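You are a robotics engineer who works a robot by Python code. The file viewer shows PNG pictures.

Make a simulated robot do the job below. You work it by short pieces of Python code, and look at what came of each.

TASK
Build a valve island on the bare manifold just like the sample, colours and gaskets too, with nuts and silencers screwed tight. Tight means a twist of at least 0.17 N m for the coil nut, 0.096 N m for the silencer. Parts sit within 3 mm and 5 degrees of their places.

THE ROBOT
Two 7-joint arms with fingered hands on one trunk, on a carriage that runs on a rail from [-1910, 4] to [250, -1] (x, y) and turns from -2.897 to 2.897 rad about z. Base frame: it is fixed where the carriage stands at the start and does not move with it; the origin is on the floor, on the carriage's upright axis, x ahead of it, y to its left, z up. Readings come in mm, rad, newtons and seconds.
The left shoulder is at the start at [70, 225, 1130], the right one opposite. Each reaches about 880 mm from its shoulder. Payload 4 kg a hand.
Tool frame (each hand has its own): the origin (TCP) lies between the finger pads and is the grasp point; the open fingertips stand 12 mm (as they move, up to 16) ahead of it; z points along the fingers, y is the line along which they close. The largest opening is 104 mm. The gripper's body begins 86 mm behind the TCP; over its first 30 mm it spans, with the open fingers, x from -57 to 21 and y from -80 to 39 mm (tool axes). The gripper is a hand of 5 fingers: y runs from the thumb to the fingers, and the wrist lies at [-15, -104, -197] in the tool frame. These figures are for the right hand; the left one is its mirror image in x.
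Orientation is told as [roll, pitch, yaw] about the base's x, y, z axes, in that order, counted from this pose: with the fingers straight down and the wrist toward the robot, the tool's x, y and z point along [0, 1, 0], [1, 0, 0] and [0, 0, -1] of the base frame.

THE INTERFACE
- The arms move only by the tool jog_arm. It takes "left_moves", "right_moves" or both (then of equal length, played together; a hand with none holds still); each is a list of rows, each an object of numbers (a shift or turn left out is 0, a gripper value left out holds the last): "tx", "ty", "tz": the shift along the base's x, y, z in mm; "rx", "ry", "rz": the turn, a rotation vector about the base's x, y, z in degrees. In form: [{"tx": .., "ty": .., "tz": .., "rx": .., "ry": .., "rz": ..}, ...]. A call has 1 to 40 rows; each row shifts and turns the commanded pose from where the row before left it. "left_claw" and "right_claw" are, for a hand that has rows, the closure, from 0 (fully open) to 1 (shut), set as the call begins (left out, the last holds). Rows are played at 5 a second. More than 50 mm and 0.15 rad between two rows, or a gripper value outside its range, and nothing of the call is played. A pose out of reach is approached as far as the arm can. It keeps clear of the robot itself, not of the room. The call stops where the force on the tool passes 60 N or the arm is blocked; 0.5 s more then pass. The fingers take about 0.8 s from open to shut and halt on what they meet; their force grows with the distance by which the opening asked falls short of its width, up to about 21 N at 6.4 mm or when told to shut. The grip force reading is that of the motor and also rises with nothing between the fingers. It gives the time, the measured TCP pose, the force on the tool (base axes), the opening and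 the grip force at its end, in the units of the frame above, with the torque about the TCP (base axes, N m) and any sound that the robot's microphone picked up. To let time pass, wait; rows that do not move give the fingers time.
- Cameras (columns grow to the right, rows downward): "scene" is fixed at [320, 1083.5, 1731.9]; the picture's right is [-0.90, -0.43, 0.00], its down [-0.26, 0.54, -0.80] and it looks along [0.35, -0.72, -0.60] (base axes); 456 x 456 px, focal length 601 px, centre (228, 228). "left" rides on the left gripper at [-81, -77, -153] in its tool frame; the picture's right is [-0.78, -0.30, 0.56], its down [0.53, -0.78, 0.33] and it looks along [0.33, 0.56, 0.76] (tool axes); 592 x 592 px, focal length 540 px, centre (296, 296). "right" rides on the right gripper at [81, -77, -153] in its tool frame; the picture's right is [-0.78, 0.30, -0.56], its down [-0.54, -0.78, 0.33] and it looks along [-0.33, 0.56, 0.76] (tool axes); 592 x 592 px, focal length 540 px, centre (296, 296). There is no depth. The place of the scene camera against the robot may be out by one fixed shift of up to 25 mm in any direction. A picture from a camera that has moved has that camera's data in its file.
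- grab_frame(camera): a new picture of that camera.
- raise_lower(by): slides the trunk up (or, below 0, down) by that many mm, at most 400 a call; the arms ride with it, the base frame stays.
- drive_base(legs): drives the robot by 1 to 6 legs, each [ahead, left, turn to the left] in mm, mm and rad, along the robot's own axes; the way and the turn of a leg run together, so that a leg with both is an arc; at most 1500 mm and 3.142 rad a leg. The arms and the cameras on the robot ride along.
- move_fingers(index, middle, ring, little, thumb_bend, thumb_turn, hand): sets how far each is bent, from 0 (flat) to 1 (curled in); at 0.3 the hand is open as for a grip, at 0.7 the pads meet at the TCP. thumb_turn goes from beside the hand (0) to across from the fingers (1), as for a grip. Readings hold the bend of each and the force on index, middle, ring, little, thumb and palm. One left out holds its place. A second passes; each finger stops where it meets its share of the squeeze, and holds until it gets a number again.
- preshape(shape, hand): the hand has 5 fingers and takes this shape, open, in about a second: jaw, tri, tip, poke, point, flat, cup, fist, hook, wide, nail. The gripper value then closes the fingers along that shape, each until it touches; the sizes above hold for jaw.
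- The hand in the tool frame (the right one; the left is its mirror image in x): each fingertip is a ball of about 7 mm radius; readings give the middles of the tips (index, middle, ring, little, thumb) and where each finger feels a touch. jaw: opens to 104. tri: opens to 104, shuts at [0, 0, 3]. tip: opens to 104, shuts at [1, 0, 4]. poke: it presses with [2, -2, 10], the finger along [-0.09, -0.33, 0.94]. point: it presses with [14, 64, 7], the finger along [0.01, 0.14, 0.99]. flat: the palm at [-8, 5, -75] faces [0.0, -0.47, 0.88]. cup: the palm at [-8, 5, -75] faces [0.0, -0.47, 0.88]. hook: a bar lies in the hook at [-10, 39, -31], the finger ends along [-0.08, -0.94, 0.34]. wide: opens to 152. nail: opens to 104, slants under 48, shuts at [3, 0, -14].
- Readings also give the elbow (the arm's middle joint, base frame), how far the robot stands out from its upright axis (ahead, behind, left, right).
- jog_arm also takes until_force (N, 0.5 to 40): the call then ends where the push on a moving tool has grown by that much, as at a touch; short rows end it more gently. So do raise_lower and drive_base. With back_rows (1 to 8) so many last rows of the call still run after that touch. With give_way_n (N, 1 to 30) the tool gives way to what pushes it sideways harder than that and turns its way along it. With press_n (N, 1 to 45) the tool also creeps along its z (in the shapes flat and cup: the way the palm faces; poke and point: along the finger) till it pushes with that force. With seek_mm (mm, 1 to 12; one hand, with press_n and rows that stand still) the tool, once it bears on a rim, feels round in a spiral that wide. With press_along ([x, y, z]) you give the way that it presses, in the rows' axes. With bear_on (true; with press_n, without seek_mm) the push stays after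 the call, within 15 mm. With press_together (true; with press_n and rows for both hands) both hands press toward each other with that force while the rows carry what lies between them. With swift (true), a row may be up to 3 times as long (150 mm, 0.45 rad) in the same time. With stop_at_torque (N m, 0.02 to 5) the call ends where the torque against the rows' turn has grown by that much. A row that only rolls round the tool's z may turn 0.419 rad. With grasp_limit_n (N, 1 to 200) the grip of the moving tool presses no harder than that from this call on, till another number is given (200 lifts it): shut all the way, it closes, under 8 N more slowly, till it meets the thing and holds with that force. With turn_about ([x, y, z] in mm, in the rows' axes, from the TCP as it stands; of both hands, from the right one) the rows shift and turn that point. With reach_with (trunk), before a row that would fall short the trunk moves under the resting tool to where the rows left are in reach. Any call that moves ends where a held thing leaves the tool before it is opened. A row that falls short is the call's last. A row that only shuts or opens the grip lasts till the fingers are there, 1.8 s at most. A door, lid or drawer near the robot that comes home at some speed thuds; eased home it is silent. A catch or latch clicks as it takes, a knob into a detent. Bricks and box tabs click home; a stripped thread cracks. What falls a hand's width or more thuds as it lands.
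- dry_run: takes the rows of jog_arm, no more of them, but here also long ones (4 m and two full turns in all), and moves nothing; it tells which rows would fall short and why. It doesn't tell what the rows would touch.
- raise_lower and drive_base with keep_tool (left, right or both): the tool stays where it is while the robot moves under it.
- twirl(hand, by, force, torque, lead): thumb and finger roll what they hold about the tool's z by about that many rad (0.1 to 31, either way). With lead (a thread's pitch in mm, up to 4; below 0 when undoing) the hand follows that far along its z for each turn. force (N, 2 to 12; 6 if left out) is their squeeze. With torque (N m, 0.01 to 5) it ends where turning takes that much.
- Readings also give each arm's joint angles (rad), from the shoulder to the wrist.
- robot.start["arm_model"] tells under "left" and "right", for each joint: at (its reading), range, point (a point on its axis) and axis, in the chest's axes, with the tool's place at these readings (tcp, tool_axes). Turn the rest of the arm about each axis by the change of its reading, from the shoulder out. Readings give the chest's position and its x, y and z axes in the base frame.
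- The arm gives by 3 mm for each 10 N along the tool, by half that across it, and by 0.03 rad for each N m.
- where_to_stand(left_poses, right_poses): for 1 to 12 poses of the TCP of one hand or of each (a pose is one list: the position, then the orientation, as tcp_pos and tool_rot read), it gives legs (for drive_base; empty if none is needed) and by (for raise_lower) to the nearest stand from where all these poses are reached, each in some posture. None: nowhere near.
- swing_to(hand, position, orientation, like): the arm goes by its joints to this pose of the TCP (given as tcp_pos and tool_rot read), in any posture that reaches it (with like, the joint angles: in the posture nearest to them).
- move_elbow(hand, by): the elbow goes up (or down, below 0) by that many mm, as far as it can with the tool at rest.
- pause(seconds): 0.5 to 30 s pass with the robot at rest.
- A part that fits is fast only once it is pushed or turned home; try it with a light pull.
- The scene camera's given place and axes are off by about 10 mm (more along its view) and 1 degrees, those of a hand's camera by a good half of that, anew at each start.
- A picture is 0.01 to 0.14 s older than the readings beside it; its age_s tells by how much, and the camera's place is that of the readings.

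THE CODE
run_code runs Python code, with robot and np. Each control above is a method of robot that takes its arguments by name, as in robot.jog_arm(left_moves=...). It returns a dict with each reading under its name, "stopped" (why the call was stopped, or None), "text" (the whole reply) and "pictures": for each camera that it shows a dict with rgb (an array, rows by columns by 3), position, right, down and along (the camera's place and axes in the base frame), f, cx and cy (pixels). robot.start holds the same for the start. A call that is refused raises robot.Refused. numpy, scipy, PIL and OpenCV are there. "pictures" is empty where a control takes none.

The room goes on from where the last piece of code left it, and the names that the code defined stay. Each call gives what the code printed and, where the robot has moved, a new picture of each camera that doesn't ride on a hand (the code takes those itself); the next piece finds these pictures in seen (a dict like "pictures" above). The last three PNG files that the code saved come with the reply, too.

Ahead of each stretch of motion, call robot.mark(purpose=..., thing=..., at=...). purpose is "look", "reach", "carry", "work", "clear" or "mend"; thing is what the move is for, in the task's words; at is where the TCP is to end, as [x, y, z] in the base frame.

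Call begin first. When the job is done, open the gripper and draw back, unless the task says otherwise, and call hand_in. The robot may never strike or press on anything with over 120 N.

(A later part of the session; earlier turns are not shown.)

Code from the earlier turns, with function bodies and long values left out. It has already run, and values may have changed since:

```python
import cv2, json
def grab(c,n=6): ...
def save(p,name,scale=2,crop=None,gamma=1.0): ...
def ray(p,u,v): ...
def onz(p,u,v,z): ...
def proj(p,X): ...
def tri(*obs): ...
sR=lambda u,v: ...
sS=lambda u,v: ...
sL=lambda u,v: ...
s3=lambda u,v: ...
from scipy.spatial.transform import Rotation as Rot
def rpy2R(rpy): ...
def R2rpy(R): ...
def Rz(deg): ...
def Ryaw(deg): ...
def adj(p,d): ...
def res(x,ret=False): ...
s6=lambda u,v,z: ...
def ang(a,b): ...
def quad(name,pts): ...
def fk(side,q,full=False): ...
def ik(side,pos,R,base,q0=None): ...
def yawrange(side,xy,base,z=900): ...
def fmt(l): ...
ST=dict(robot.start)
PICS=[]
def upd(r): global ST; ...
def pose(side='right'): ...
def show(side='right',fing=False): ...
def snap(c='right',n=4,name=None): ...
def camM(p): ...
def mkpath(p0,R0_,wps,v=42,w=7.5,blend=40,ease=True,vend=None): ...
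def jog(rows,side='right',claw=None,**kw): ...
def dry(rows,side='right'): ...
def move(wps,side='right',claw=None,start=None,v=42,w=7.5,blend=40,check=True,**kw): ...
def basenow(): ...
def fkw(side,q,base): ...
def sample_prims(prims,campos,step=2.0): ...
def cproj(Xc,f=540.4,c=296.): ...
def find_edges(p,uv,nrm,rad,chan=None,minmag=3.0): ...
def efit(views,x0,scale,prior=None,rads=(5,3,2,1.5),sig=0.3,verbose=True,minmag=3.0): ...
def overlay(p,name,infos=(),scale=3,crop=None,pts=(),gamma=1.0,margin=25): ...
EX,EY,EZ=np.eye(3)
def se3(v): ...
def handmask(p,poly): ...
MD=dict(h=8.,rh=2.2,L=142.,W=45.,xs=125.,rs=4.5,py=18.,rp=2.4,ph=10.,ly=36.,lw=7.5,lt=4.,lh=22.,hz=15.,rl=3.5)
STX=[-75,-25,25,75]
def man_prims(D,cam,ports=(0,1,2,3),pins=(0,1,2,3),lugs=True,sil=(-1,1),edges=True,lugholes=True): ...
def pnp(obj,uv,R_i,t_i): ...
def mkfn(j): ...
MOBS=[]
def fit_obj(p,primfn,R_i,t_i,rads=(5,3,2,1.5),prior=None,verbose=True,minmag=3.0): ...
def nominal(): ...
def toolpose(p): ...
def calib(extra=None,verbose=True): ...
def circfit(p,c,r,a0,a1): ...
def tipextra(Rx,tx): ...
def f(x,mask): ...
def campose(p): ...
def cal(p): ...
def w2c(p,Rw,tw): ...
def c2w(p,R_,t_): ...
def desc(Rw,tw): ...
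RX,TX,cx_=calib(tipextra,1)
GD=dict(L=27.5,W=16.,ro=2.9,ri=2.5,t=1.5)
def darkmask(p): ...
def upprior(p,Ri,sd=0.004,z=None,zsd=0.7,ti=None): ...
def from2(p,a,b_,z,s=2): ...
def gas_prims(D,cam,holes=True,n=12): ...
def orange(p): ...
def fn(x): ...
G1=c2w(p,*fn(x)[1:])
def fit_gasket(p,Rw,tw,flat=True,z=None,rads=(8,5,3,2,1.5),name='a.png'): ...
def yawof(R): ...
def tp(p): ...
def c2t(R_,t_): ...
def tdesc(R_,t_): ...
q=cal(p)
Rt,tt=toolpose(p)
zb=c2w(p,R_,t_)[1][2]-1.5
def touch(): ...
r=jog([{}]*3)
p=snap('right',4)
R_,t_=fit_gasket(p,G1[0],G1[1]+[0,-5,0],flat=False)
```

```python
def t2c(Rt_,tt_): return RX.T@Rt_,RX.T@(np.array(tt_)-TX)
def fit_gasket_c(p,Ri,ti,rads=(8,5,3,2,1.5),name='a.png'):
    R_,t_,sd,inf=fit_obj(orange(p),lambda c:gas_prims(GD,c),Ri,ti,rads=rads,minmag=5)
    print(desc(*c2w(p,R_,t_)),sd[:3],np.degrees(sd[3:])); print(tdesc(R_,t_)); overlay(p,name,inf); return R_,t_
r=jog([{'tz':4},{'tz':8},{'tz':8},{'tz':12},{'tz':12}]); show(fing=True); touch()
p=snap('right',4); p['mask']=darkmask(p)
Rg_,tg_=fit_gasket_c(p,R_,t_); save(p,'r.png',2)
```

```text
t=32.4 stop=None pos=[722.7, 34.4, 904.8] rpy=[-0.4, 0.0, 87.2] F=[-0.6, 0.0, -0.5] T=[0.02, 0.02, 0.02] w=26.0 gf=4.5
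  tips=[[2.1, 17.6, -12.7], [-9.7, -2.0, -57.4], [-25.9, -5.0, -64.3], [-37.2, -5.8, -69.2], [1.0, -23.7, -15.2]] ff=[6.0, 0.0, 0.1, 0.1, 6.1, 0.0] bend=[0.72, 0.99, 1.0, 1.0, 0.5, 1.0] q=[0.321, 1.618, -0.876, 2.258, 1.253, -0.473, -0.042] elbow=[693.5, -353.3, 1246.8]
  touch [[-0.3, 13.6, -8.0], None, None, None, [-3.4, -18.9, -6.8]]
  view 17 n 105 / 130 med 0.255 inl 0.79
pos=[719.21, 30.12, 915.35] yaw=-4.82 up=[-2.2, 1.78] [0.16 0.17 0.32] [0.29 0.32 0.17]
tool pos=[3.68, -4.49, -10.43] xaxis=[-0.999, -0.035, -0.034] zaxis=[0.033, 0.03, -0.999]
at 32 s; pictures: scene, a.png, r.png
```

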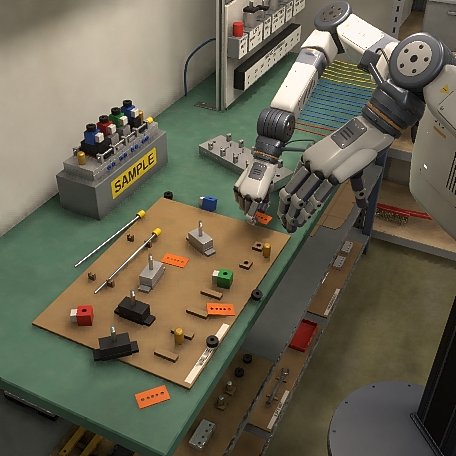

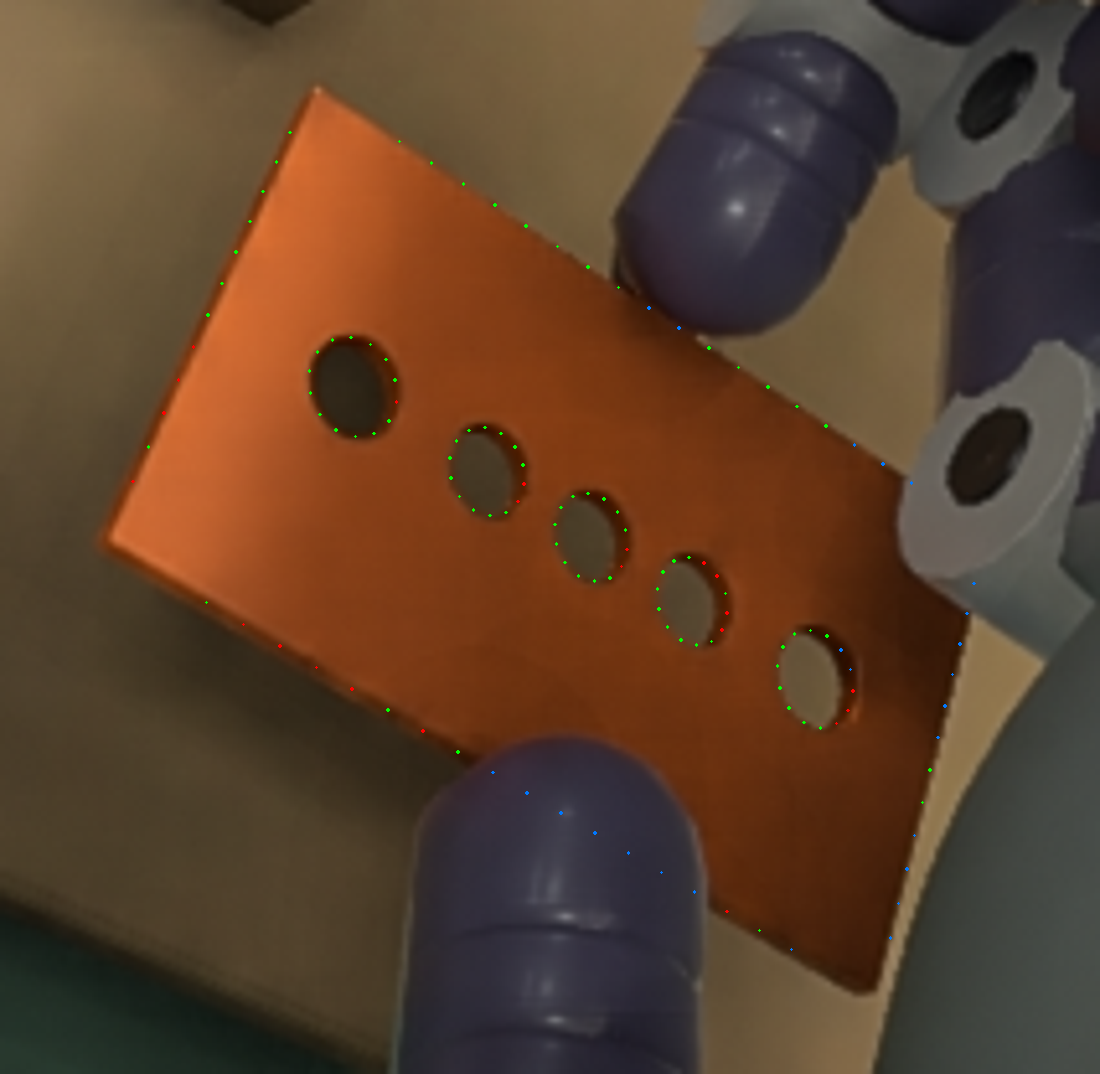

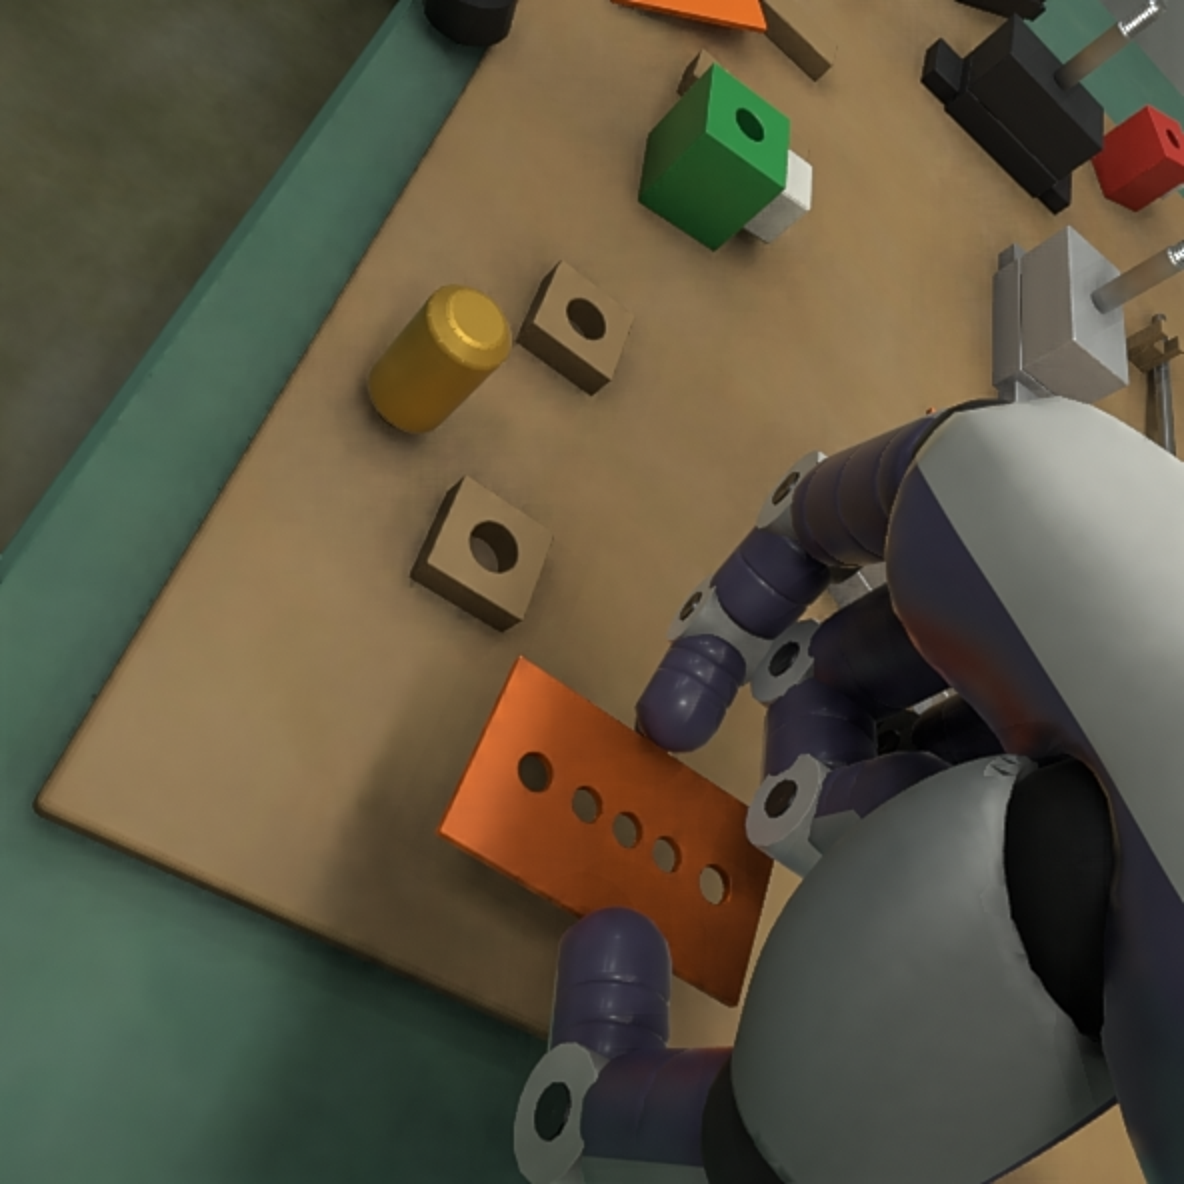

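```python
def tray(u,v): d=RX@np.array([(u-296)/540.4,(v-296)/540.4,1]); return TX,d
def tplane(u,v,ax,val): o,d=tray(u,v); return o+d*(val-o[ax])/d[ax]
print('open44: DIP',tplane(361,278,0,10),'PIP',tplane(408,222,0,12),'thumb IP',tplane(274,577,0,10),'mid PIP',tplane(397,314,0,-2),'mid DIP',tplane(376,390,0,-2))
def gas_full(D,cam):
    L,W,t=D['L'],D['W'],D['t']; pr=[]
    for s in(-1,1):
        pr.append(('L',(s*L,-W,0),(s*L,W,0),12)); pr.append(('L',(-L,s*W,0),(L,s*W,0),18))
        if s*cam[0]>L+20: pr.append(('L',(s*L,-W,-t),(s*L,W,-t),12))
        if s*cam[1]>W+20: pr.append(('L',(-L,s*W,-t),(L,s*W,-t),18))
    for x,r in[(-18,D['ro']),(-8,D['ri']),(0,D['ri']),(8,D['ri']),(18,D['ro'])]:
        a=np.degrees(np.arctan2(cam[1],cam[0]-x))
        pr.append(('C',(x,0,0),EX,EY,r,14)); pr.append(('C',(x,0,-t),EX,EY,r,4,a+150,a+210))
    return pr
GD.update(L=28,W=16,t=1.8,ro=3.1,ri=2.8)
keys=['L','W','ro','ri','t']; ps=[PICS[14],PICS[16],PICS[17]]; ini=[]
ini=[w2c(PICS[14],Rz(-2.98),[720.93,35.13,872.1]),(R_,t_),(Rg_,tg_)]
def mk(j):
    Ri,ti=ini[j]
    def fn(x):
        D=dict(zip(keys,x[18:])); dR,dt=se3(x[6*j:6*j+6]); return gas_full(D,-Ri.T@ti),Ri@dR,ti+Ri@dt
    return fn
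x,sd,info=efit([(q,mk(j)) for j,q in enumerate(ps)],np.r_[np.zeros(18),[GD[k] for k in keys]],[1,1,1,.005,.005,.005]*3+[1]*5,rads=(1.5,1.2,1,1))
print(dict(zip(keys,np.round(x[18:],2))))
for j,q in enumerate(ps): print(desc(*c2w(q,*mk(j)(x)[1:])),tdesc(*mk(j)(x)[1:]))
GD.update(dict(zip(keys,x[18:]))); overlay(ps[2],'a.png',info[2]); Rg_,tg_=mk(2)(x)[1:]
# manifold refinement with the close views
def man_prims(D,cam,ports=(0,1,2,3),pins=(0,1,2,3),lugs=True,sil=(-1,1),edges=True,lugholes=False):
    pr=[]
    for i in ports:
        for k in(-1,0,1): pr.append(('C',(STX[i],k*D['h'],D['zh']),EX,EY,D['rh'],10))
    for s in sil: pr.append(('C',(s*D['xs'],0,0),EX,EY,D['rs'],20))
    L,W=D['L'],D['W']
    if edges:
        for s in(-1,1):
            pr.append(('L',(s*L,-W,0),(s*L,W,0),20))
            for x0,x1 in[(-L,-110),(-88,-62),(-38,-12),(12,38),(62,88),(110,L)]: pr.append(('L',(x0,s*W,0),(x1,s*W,0),5))
    for i in pins:
        for s in(-1,1): pr.append(('Y',(STX[i],s*D['py'],1),(STX[i],s*D['py'],8),D['rp'],4))
    if lugs:
        for x in(-100,-50,0,50,100):
            for s in(-1,1):
                y=s*D['ly'];t=D['lt'];w=D['lw'];H=D['lh']
                sx=np.sign(cam[0]-x); sy=np.sign(cam[1]-y); vx=abs(cam[0]-x)>t+25; vy=abs(cam[1]-y)>w+25
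                pr.append(('L',(x-sx*t,y-w,H),(x-sx*t,y+w,H),5)); pr.append(('L',(x-t,y-sy*w,H),(x+t,y-sy*w,H),3))
                if vx:
                    pr.append(('L',(x+sx*t,y-w,0),(x+sx*t,y+w,0),4)); pr.append(('L',(x+sx*t,y-sy*w,0),(x+sx*t,y-sy*w,H),4))
                    if lugholes: pr.append(('C',(x+sx*t,y,D['hz']),EY,EZ,D['rl'],10))
                if vy:
                    pr.append(('L',(x-sx*t,y+sy*w,0),(x-sx*t,y+sy*w,H),4)); pr.append(('L',(x-t,y+sy*w,0),(x+t,y+sy*w,0),3))
    return pr
MD['zh']=0.1; keys=['h','rh','zh','L','W','xs','rs','py','rp','ly','lw','lt','lh']; n=len(MOBS)
def mk2(j):
    q,Ri,ti,g=MOBS[j]
    def fn(x):
        D=dict(MD);D.update(zip(keys,x[6*n:])); dR,dt=se3(x[6*j:6*j+6]); return man_prims(D,-Ri.T@ti),Ri@dR,ti+Ri@dt
    return fn
x,sd,info=efit([(o[0],mk2(j)) for j,o in enumerate(MOBS)],np.r_[np.zeros(6*n),[MD[k] for k in keys]],[1,1,1,.005,.005,.005]*n+[1]*len(keys),rads=(1.5,1.2))
print(dict(zip(keys,np.round(x[6*n:],2).tolist())))
MOBS=[(o[0],*mk2(j)(x)[1:],o[3]) for j,o in enumerate(MOBS)]; MD.update(zip(keys,x[6*n:]))
RX,TX,cx_=calib(tipextra,2)
```

```text
open44: DIP [ 10.    40.87 -24.38] PIP [ 12.    52.86 -45.42] thumb IP [ 10.   -53.29 -26.24] mid PIP [ -2.    30.49 -32.27] mid DIP [ -2.     2.74 -31.1 ]
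  view 14 n 172 / 180 med 0.074 inl 0.99
  view 16 n 159 / 180 med 0.086 inl 1.0
  view 17 n 153 / 180 med 0.105 inl 0.98
{'L': np.float64(27.92), 'W': np.float64(15.92), 'ro': np.float64(3.16), 'ri': np.float64(2.85), 't': np.float64(2.02)}
pos=[721.12, 35.28, 871.84] yaw=-3.03 up=[-0.18, -0.15] tool pos=[2.53, -0.31, -8.33] xaxis=[-1.0, -0.004, 0.001] zaxis=[-0.001, -0.001, -1.0]
pos=[719.8, 30.13, 871.94] yaw=-6.83 up=[-0.19, -0.21] tool pos=[3.26, -3.84, -9.67] xaxis=[-0.998, -0.069, 0.002] zaxis=[-0.002, -0.003, -1.0]
pos=[720.21, 30.91, 913.94] yaw=-5.12 up=[-3.52, 1.0] tool pos=[2.72, -3.65, -9.02] xaxis=[-0.998, -0.04, -0.056] zaxis=[0.056, 0.015, -0.998]
  view 2 n 509 / 519 med 0.13 inl 0.98
  view 3 n 444 / 519 med 0.108 inl 0.96
  view 5 n 462 / 519 med 0.114 inl 0.99
  view 6 n 294 / 538 med 0.118 inl 0.97
  view 7 n 186 / 538 med 0.177 inl 0.95
  view 10 n 302 / 503 med 0.088 inl 0.98
{'h': 8.0, 'rh': 2.39, 'zh': 0.3, 'L': 141.93, 'W': 44.81, 'xs': 124.77, 'rs': 5.28, 'py': 18.0, 'rp': 2.45, 'ly': 36.06, 'lw': 6.85, 'lt': 3.77, 'lh': 21.52}
cost 12.3 dt [1.36 6.69 3.23] drot deg [ 0.03  0.28 -0.23] ztop 891.49 man [(np.float64(915.4), np.float64(-219.5), np.float64(3.2)), (np.float64(877.7), np.float64(-234.3), np.float64(-20.17))]
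sd [0.67 0.46 0.74 0.06 0.06 0.18 0.78]
(2, array([-0.14,  0.19, -0.69]), array([ 0.02, -0.02,  0.  ]))
(3, array([ 0.19, -0.45,  1.02]), array([ 0.04,  0.15, -0.06]))
(5, array([ 0.33,  0.13, -0.23]), array([-0.13,  0.  ,  0.02]))
(6, array([-0.52, -0.09, -0.06]), array([0.06, 0.04, 0.07]))
(7, array([0.13, 0.23, 0.52]), array([ 0.34, -0.08, -0.01]))
(10, array([-0.  , -0.  , -0.56]), array([-0.11,  0.17, -0.  ]))
at 32 s; pictures: a.png
```

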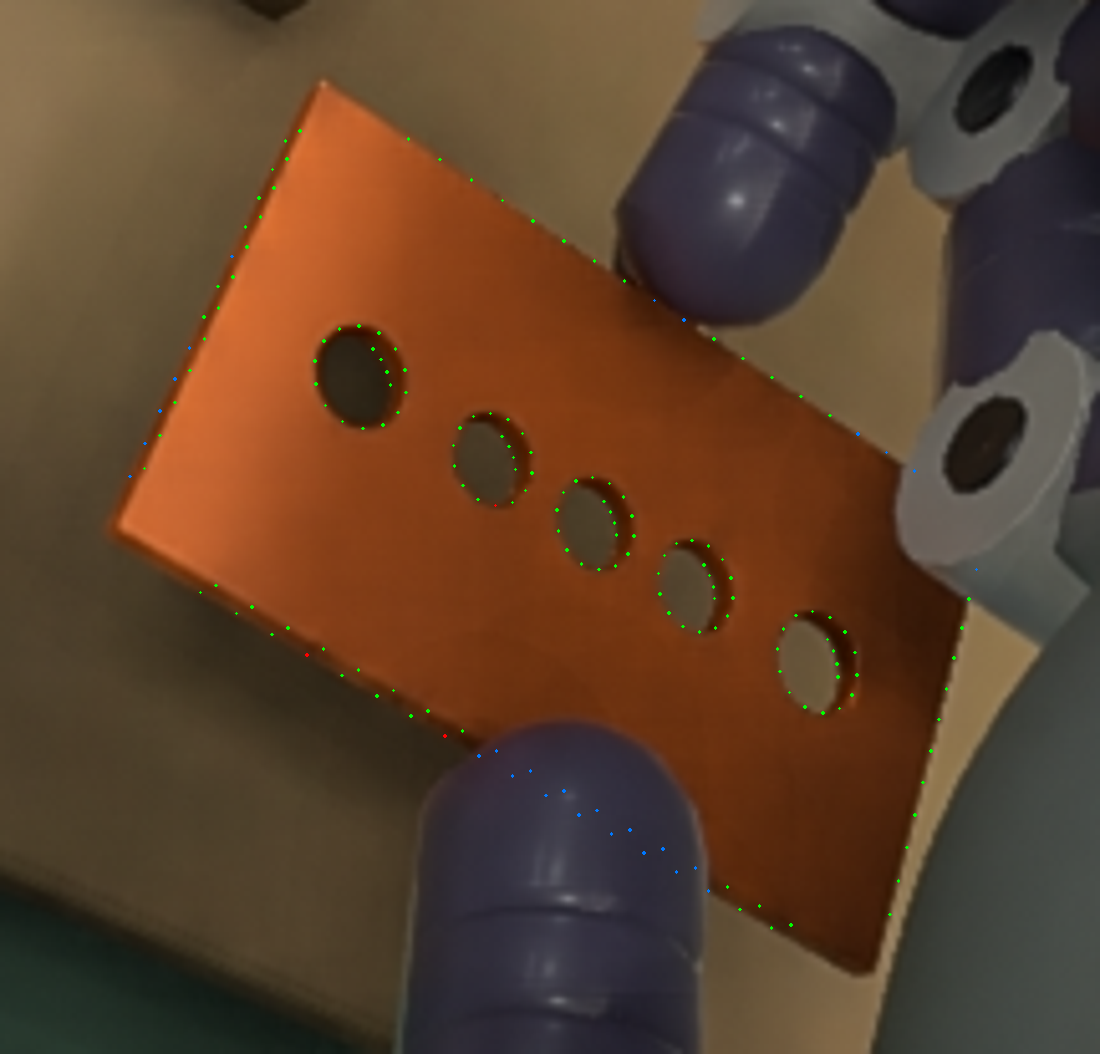

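```python
MAN=[Rz(np.degrees(cx_[12])),np.array([cx_[10],cx_[11],cx_[6]])]
def tool_for(Rc_,tc_,Rm_,tm_):
    """tool pose (world) that puts the held object (pose in camera frame) at (Rm_,tm_) in the manifold frame"""
    Ro,to=c2t(Rc_,tc_); Rw_=MAN[0]@Rm_; tw_=MAN[0]@np.array(tm_,float)+MAN[1]
    Rt=Rw_@Ro.T; return tw_-Rt@to,Rt
pt,Rt=tool_for(Rg_,tg_,Rz(-90),(STX[0],0,20)); print(pt,np.degrees(R2rpy(Rt)))
p0,Rr=pose()
wps=[((735,0,945),Ryaw(72)),(pt+[0,0,40],Rt),(pt,None)]
rows=mkpath(p0,Rr,wps); print(len(rows),dry(rows)['text'])
```

```text
[ 809.91 -211.45  902.51] [  3.14  -1.12 -17.91]
17 every row is in reach
right fingertips at the last pose, as now bent (base frame): [[828.0, -216.0, 915.0], [804.0, -222.0, 958.0], [796.0, -237.0, 964.0], [792.0, -248.0, 968.0], [788.0, -204.0, 917.0]]
at 32 s; pictures: scene
```

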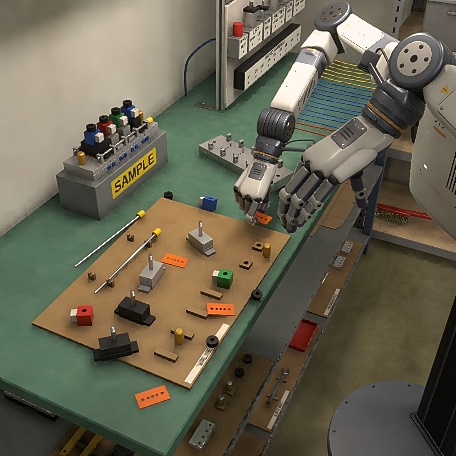

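```python
def orangemask(p,dil=7):
    a=p['rgb']; o=((a[...,0]-a[...,1])>0.3*a[...,0])&(a[...,0]>25)&((a[...,0]-a[...,2])>0.55*a[...,0])
    return cv2.dilate(o.astype(np.uint8),np.ones((dil,dil)))>0
def polymask(p,prims_pts,dil=5):
    m=np.zeros((592,592),np.uint8); cv2.fillConvexPoly(m,cv2.convexHull(np.round(prims_pts).astype(np.int32)),1); return cv2.dilate(m,np.ones((dil,dil)))>0
def boxpts(lo,hi): return np.array([(x,y,z) for x in(lo[0],hi[0]) for y in(lo[1],hi[1]) for z in(lo[2],hi[2])],float)
def fit_gasket_c(p,Ri,ti,rads=(8,5,3,2),name='a.png',prior=None):
    R_,t_,sd,inf=fit_obj(orange(p),lambda c:gas_prims(GD,c),Ri,ti,rads=rads,minmag=5,verbose=False,prior=prior)
    R_,t_,sd,inf=fit_obj(p,lambda c:gas_full(GD,c),R_,t_,rads=(1.5,1.2,1,1))
    print(' gasket',desc(*c2w(p,R_,t_)),sd[:3],np.degrees(sd[3:])); print('  ',tdesc(R_,t_))
    if name: overlay(p,name,inf)
    return R_,t_
def fit_man(p,extra=None,name='b.png',rads=(8,5,3,2,1.5,1.2),add=True,ini=None,**kw):
    q=dict(p); q['mask']=p['mask'] if extra is None else p['mask']|extra
    Ri,ti=w2c(p,*MAN) if ini is None else ini
    R_,t_,sd,inf=fit_obj(q,lambda c:man_prims(MD,c,**kw),Ri,ti,rads=rads,prior=upprior(p,Ri,0.004))
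    print(' manifold',desc(*c2w(p,R_,t_)),sd[:3],np.degrees(sd[3:]))
    if name: overlay(p,name,inf,crop=(0,0,592,592),scale=2)
    if add: MOBS.append((p,R_,t_,MG))
    return R_,t_
MG=1
def rel(Rm_,tm_,Ro,to): return Rm_.T@Ro,Rm_.T@(to-tm_)
robot.mark(purpose='carry',thing='gasket',at=[float(v) for v in pt])
move(wps)
p=snap('right',4); p['mask']=darkmask(p)
Rg_,tg_=fit_gasket_c(p,Rg_,tg_)
Mc=fit_man(p,orangemask(p))
print('in manifold',desc(*rel(*Mc,Rg_,tg_)))
```

```text
t=36.3 stop=None pos=[810.2, -211.9, 902.8] rpy=[3.44, -1.09, -18.05] F=[-0.1, 0.2, -0.4] T=[0.0, -0.02, -0.01] w=26.0 gf=4.8
  >> ["right joints allow a turn about the tool's z of: [1.396, -6.283]"]
  view 18 n 153 / 180 med 0.123 inl 0.97
 gasket pos=[807.37, -209.37, 912.29] yaw=-110.09 up=[0.88, 2.25] [0.08 0.1  0.19] [0.21 0.18 0.1 ]
   tool pos=[2.59, -3.38, -8.92] xaxis=[-0.994, -0.035, -0.103] zaxis=[0.103, 0.02, -0.995]
  view 18 n 337 / 554 med 0.14 inl 0.93
 manifold pos=[877.22, -233.89, 892.03] yaw=-20.08 up=[-0.09, -0.09] [0.04 0.02 0.05] [0.05 0.02 0.01]
in manifold pos=[-74.01, -0.91, 20.33] yaw=-90.01 up=[0.1, 2.53]
at 36 s; pictures: scene, a.png, b.png
```

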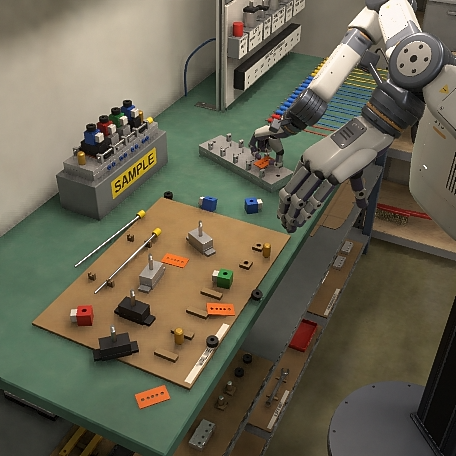

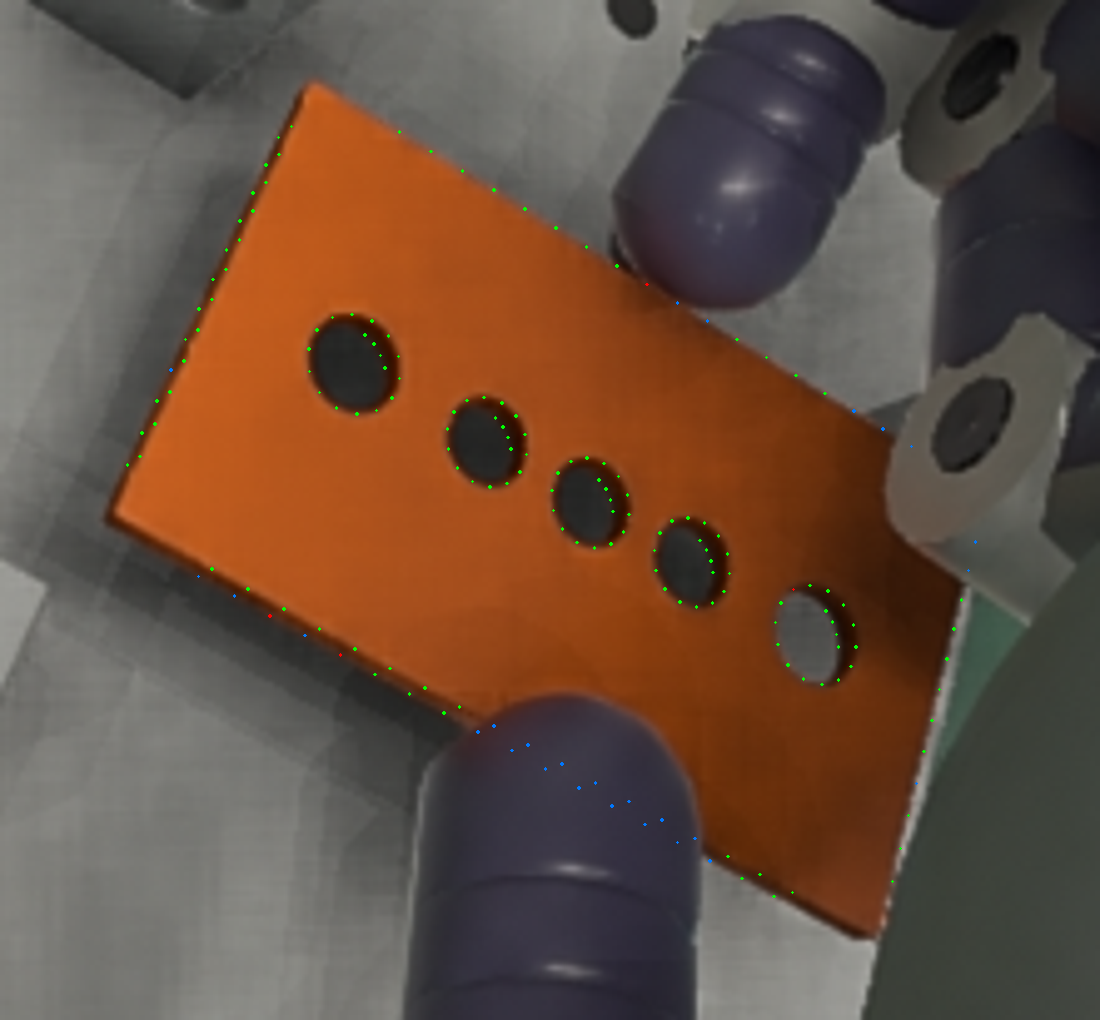

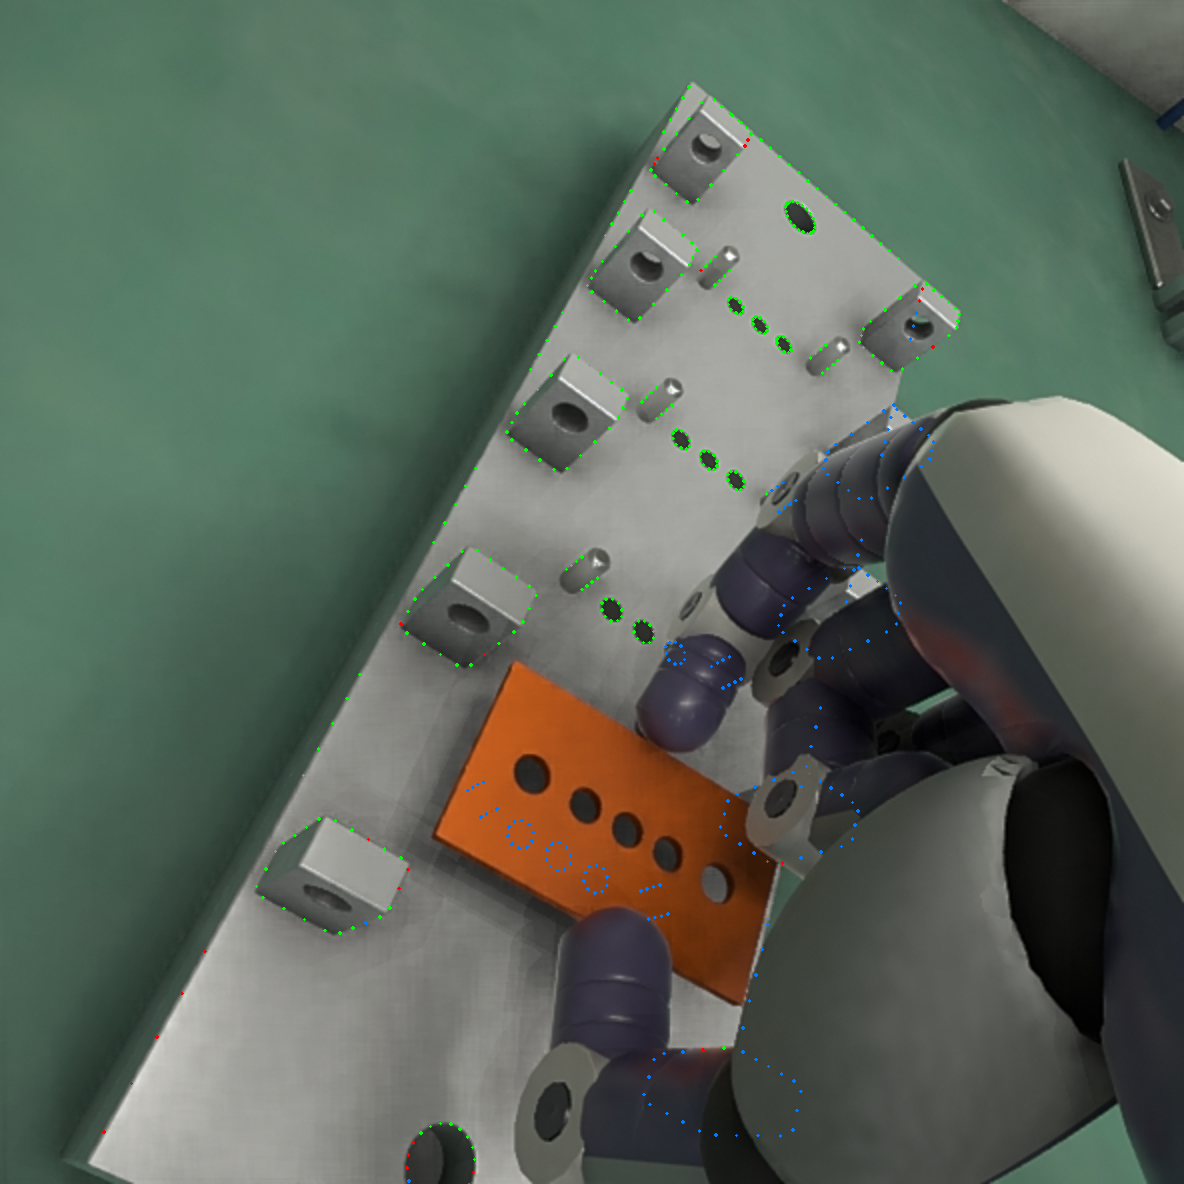

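```python
def servo_wps(p,Mc,Oc,targets):
    """targets: list of (R,t) of the object in the manifold frame; returns start, wps (tool poses, world)"""
    Rt,tt=toolpose(p); Rmw,tmw=c2w(p,*Mc); Ro,to=c2t(*Oc); out=[]
    for Rm_,tm_ in targets:
        Rw_=Rmw@Rm_; tw_=Rmw@np.array(tm_,float)+tmw; R=Rw_@Ro.T; out.append((tw_-R@to,R))
    return (tt,Rt),out
Rrel,trel=rel(*Mc,Rg_,tg_)
st,wps=servo_wps(p,Mc,(Rg_,tg_),[(Rrel,(STX[0],0,17)),(Rrel,(STX[0],0,7.5))])
robot.mark(purpose='carry',thing='gasket',at=[float(v) for v in wps[-1][0]])
move(wps,start=st,v=4,blend=3); show(fing=True)
p=snap('right',4); p['mask']=darkmask(p)
Rg_,tg_=fit_gasket_c(p,Rg_,tg_)
Mc=fit_man(p,orangemask(p),name=None)
print('in manifold',desc(*rel(*Mc,Rg_,tg_)))
```

```text
t=37.7 stop=None pos=[809.1, -210.8, 888.4] rpy=[3.38, -1.03, -17.93] F=[0.8, -0.5, -0.6] T=[0.01, -0.01, 0.03] w=26.0 gf=5.4
  >> ["right joints allow a turn about the tool's z of: [1.396, -6.283]"]
t=37.7 stop=None pos=[809.1, -210.8, 888.4] rpy=[3.38, -1.03, -17.93] F=[0.8, -0.5, -0.6] T=[0.01, -0.01, 0.03] w=26.0 gf=5.4
  tips=[[2.1, 17.6, -12.7], [-9.7, -2.0, -57.4], [-25.9, -5.0, -64.3], [-37.2, -5.8, -69.2], [1.0, -23.7, -15.2]] ff=[6.2, 0.1, 0.0, 0.1, 6.1, 0.1] bend=[0.72, 0.99, 1.0, 1.0, 0.5, 1.0] q=[1.03, 1.974, -1.841, 2.295, 0.321, -0.963, 2.07] elbow=[594.3, -418.6, 1297.6]
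  view 19 n 153 / 180 med 0.162 inl 0.92
 gasket pos=[806.69, -208.13, 898.34] yaw=-109.77 up=[1.21, 3.08] [0.07 0.1  0.2 ] [0.21 0.2  0.09]
   tool pos=[2.55, -3.37, -8.9] xaxis=[-0.993, -0.029, -0.118] zaxis=[0.117, 0.021, -0.993]
  view 19 n 316 / 554 med 0.147 inl 0.93
 manifold pos=[877.34, -234.54, 891.13] yaw=-20.11 up=[-0.1, -0.11] [0.04 0.02 0.05] [0.05 0.02 0.01]
in manifold pos=[-75.42, 0.52, 7.27] yaw=-89.65 up=[0.13, 3.44]
at 38 s; pictures: scene, a.png
```

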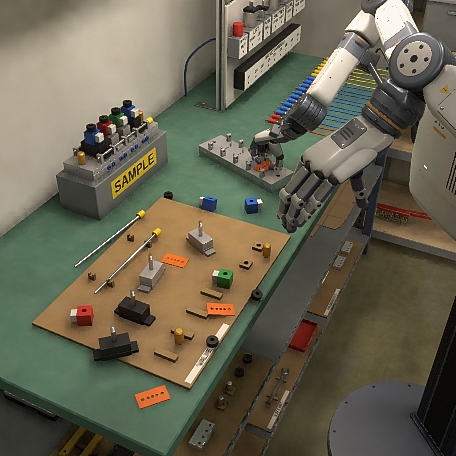

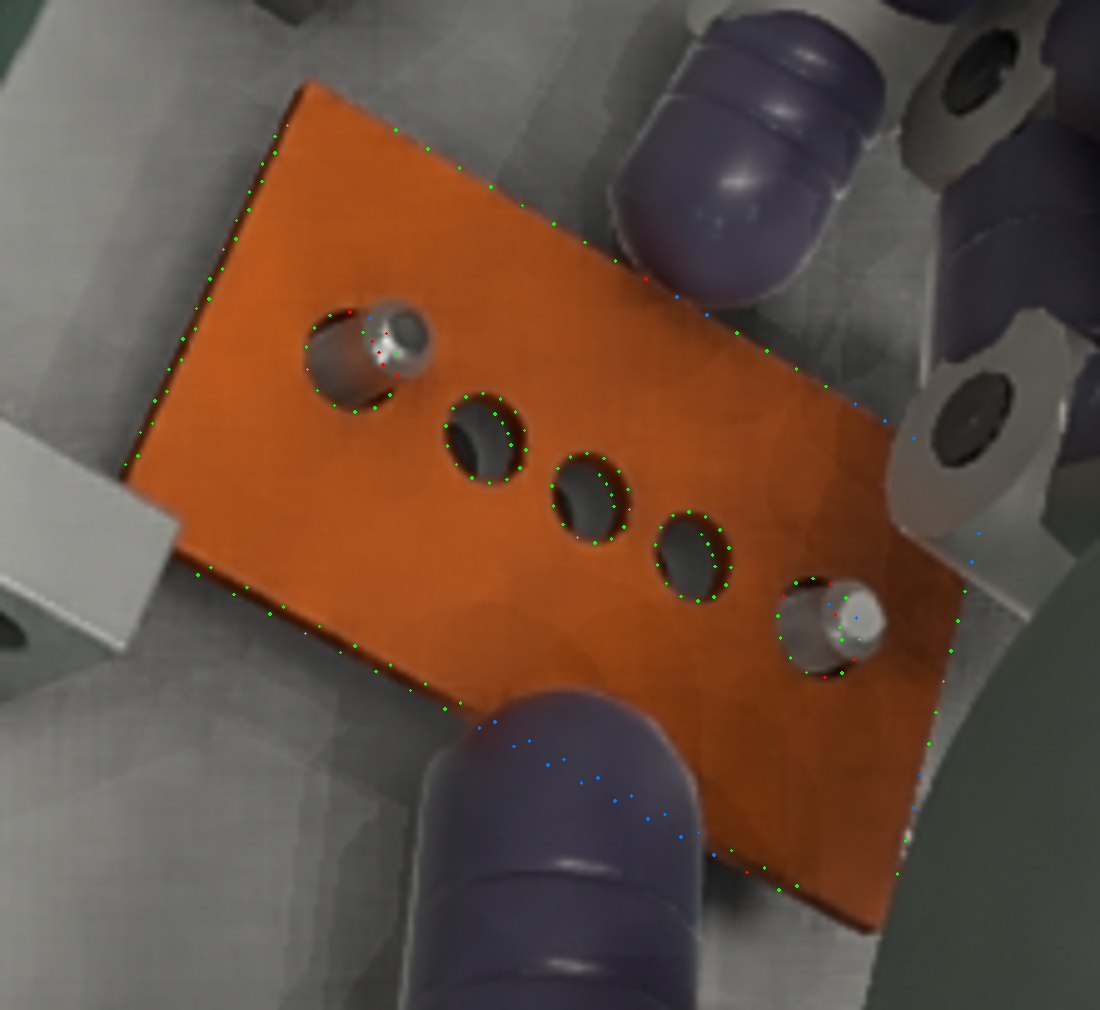

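```python
r=jog([{'tz':-2.5}]); show()
robot.mark(purpose='clear',thing='gasket',at=[809,-211,945])
r=jog([{},{}],claw=0.6); show(fing=True)
r=jog([{'tz':6},{'tz':18},{'tz':24},{'tz':10}]); show()
p=snap('right',4); p['mask']=darkmask(p)
Mc=fit_man(p,orangemask(p),name='b.png')
Rq,tq=fit_gasket_c(p,Mc[0]@Rz(-90),Mc[0]@[STX[0],0,2]+Mc[1])
print('in manifold',desc(*rel(*Mc,Rq,tq)))
```

```text
t=38.1 stop=None pos=[809.8, -210.7, 887.3] rpy=[3.38, -1.03, -17.93] F=[-0.7, -0.5, 0.3] T=[-0.02, -0.02, -0.03] w=26.0 gf=5.4
t=39.7 stop=None pos=[809.9, -210.6, 887.4] rpy=[3.38, -1.03, -17.93] F=[0.9, -0.3, 0.1] T=[-0.01, 0.03, 0.0] w=42.9 gf=0.0
  tips=[[1.2, 27.6, -13.7], [-8.4, -2.7, -47.4], [-24.3, -5.6, -55.9], [-36.0, -8.7, -61.5], [1.0, -29.1, -15.2]] ff=[0.0, 0.1, 0.0, 0.0, 0.0, 0.1] bend=[0.64, 0.93, 0.95, 0.96, 0.41, 1.0] q=[1.03, 1.969, -1.847, 2.292, 0.314, -0.963, 2.077] elbow=[597.3, -415.3, 1295.4]
t=41.0 stop=None pos=[810.9, -210.0, 943.0] rpy=[3.38, -0.92, -17.93] F=[-0.1, -0.7, -0.1] T=[0.05, 0.0, 0.0] w=42.9 gf=0.1
  view 20 n 381 / 554 med 0.098 inl 0.96
 manifold pos=[877.85, -234.35, 891.26] yaw=-20.06 up=[-0.05, -0.04] [0.04 0.02 0.06] [0.05 0.02 0.01]
  view 20 n 160 / 180 med 0.154 inl 0.94
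 gasket pos=[806.82, -208.04, 894.3] yaw=-109.81 up=[0.74, -0.88] [0.11 0.12 0.36] [0.33 0.28 0.1 ]
   tool pos=[-2.16, -6.16, 49.44] xaxis=[-0.998, -0.032, -0.05] zaxis=[0.049, 0.033, -0.998]
in manifold pos=[-75.75, 0.35, 3.07] yaw=-89.76 up=[1.02, -0.52]
at 41 s; pictures: scene, b.png, a.png
```

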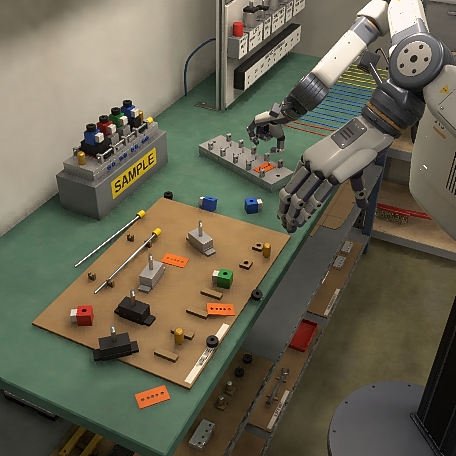

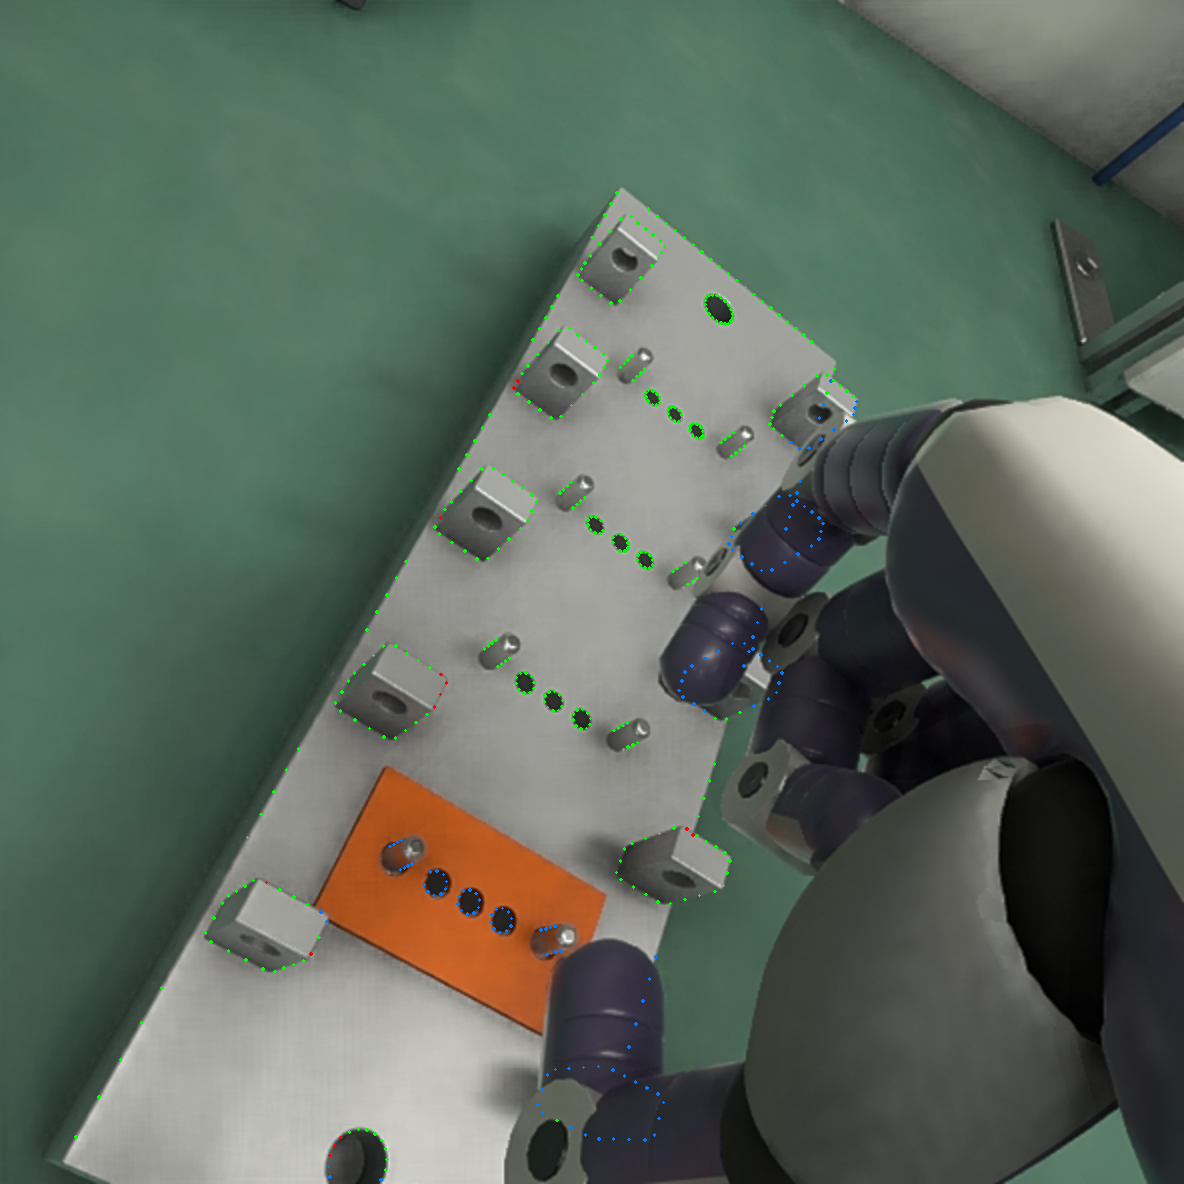

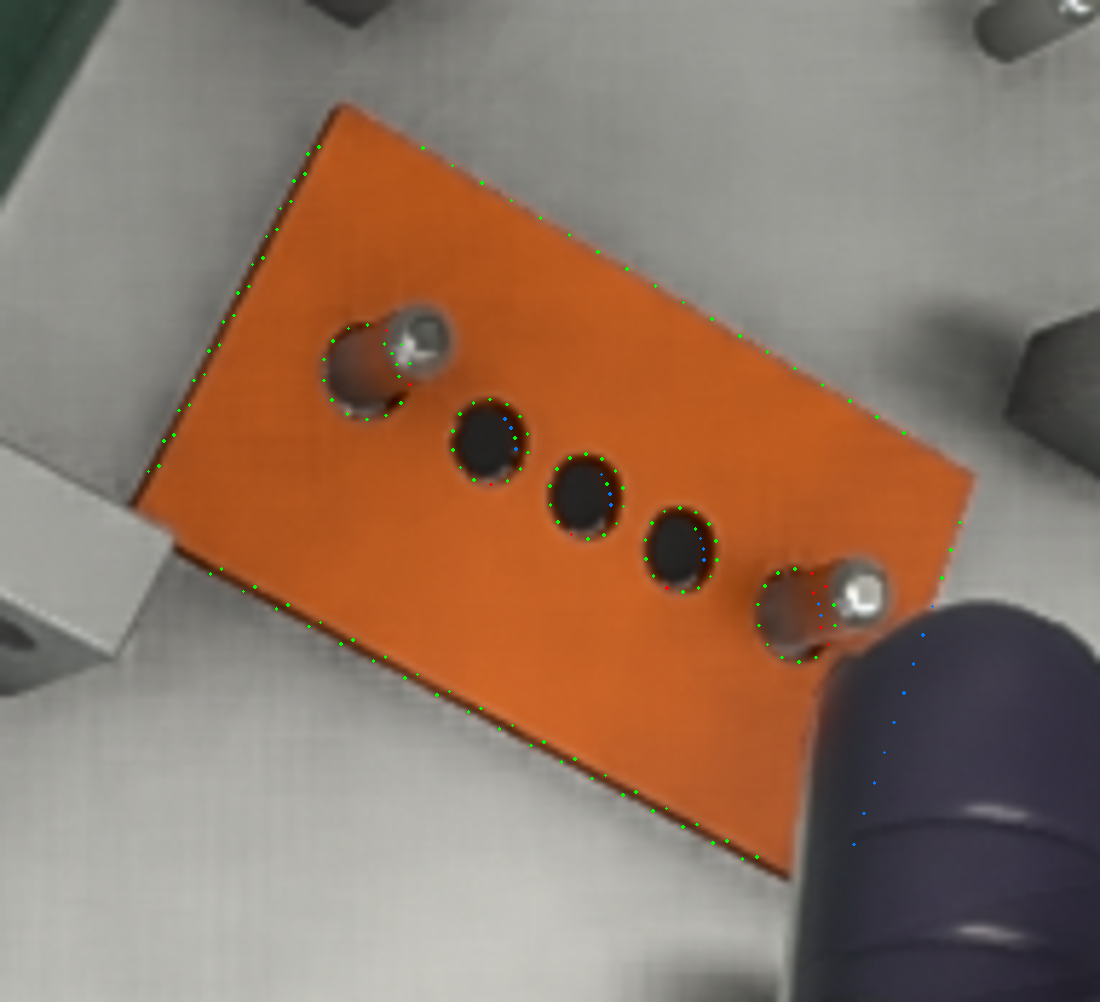

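```python
RX,TX,cx_=calib(tipextra,1); MAN=[Rz(np.degrees(cx_[12])),np.array([cx_[10],cx_[11],cx_[6]])]
def wfit(ps,primfn,Rw,tw,rads=(8,5,3,2,1.5),prior=None,name=None,wrap=lambda q:q,minmag=3.,free=True):
    """one object pose (world) from several pictures; each picture may shift a little"""
    n=len(ps)
    def mk(j):
        q=ps[j]; Rc_,pc=campose(q) if q['cam']=='right' else (camM(q),np.array(q['position'])); pr=primfn(Rw.T@(pc-tw))
        def fn(x):
            dR,dt=se3(x); return pr,Rc_.T@Rw@dR,Rc_.T@(tw+Rw@dt-pc+x[6+3*j:9+3*j])
        return fn
    def pri(x):
        r=list(x[6:]/0.7)
        if prior: dR,dt=se3(x); r+=list(prior(Rw@dR,tw+Rw@dt))
        return np.array(r)
    x,sd,info=efit([(wrap(q),mk(j)) for j,q in enumerate(ps)],np.zeros(6+3*n),[1,1,1,.005,.005,.005]+[1]*3*n,prior=pri,rads=rads,minmag=minmag)
    dR,dt=se3(x); out=(Rw@dR,tw+Rw@dt); print(desc(*out),sd[:3],np.degrees(sd[3:6]))
    if name:
        for j,q in enumerate(ps[:3]): overlay(q,f'{name}{j}.png',info[j])
    return out
a,b_=cal(PICS[11]),cal(PICS[13])
print(tri((a,58/2,318/2),(b_,717/2,25/2)),tri((a,116/2,283/2),(b_,735/2,-8/2)),tri((a,80/2,381/2),(b_,752/2,72/2)))
X=tri((a,58/2,318/2),(b_,717/2,25/2))[0]
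G3=wfit([PICS[11],PICS[13]],lambda c:gas_prims(GD,c),Rz(24)@Rot.from_euler('y',-6,degrees=True).as_matrix(),X-Rz(24)@[18,0,2],wrap=orange,name='w',minmag=5)
q=cal(PICS[11])
for n,uv in dict(bar2a=(133,285),bar2b=(249,416),bar2c=(215,440),bar2d=(105,313),bar1=(67,537),bar3a=(289,206),bar3b=(390,320),bar4=(500,248)).items(): print(n,onz(q,uv[0]/2,uv[1]/2,878))
c=[onz(q,u/2,v/2,869) for u,v in[(484,89),(560,117)]]
G4=wfit([PICS[11]],lambda c:gas_prims(GD,c),Rz(ang(*c)[0]),(c[0]+c[1])/2,wrap=orange,prior=lambda R,t:np.r_[R[:2,2]/.003,(t[2]-868)/1],minmag=5)
```

```text
cost 14.1 dt [1.49 6.74 3.23] drot deg [ 0.04  0.24 -0.22] ztop 891.5 man [(np.float64(915.4), np.float64(-219.4), np.float64(3.19)), (np.float64(877.5), np.float64(-234.3), np.float64(-20.11))]
sd [0.56 0.37 0.65 0.05 0.05 0.17 0.68]
(array([697.39, 320.17, 880.27]), [0.3, 0.3]) (array([697.62, 337.93, 883.51]), [0.5, 0.5]) (array([714.19, 311.94, 881.12]), [0.5, 0.5])
  view 11 n 51 / 130 med 0.145 inl 0.73
  view 13 n 92 / 130 med 0.454 inl 0.7
pos=[682.61, 309.83, 877.46] yaw=32.76 up=[-6.68, -7.18] [0.54 0.89 0.9 ] [0.38 0.21 0.22]
bar2a [697.58 345.36 878.  ]
bar2b [743.65 344.63 878.  ]
bar2c [743.89 331.4  878.  ]
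bar2d [700.69 332.93 878.  ]
bar1 [743.35 282.69 878.  ]
bar3a [698.01 406.85 878.  ]
bar3b [743.38 407.55 878.  ]
bar4 [743.94 468.46 878.  ]
  view 11 n 130 / 130 med 0.285 inl 0.74
pos=[702.03, 539.31, 869.99] yaw=49.30 up=[0.31, -0.17] [0.86 1.01 0.72] [0.14 0.14 0.27]
at 41 s; pictures: w0.png, w1.png
```

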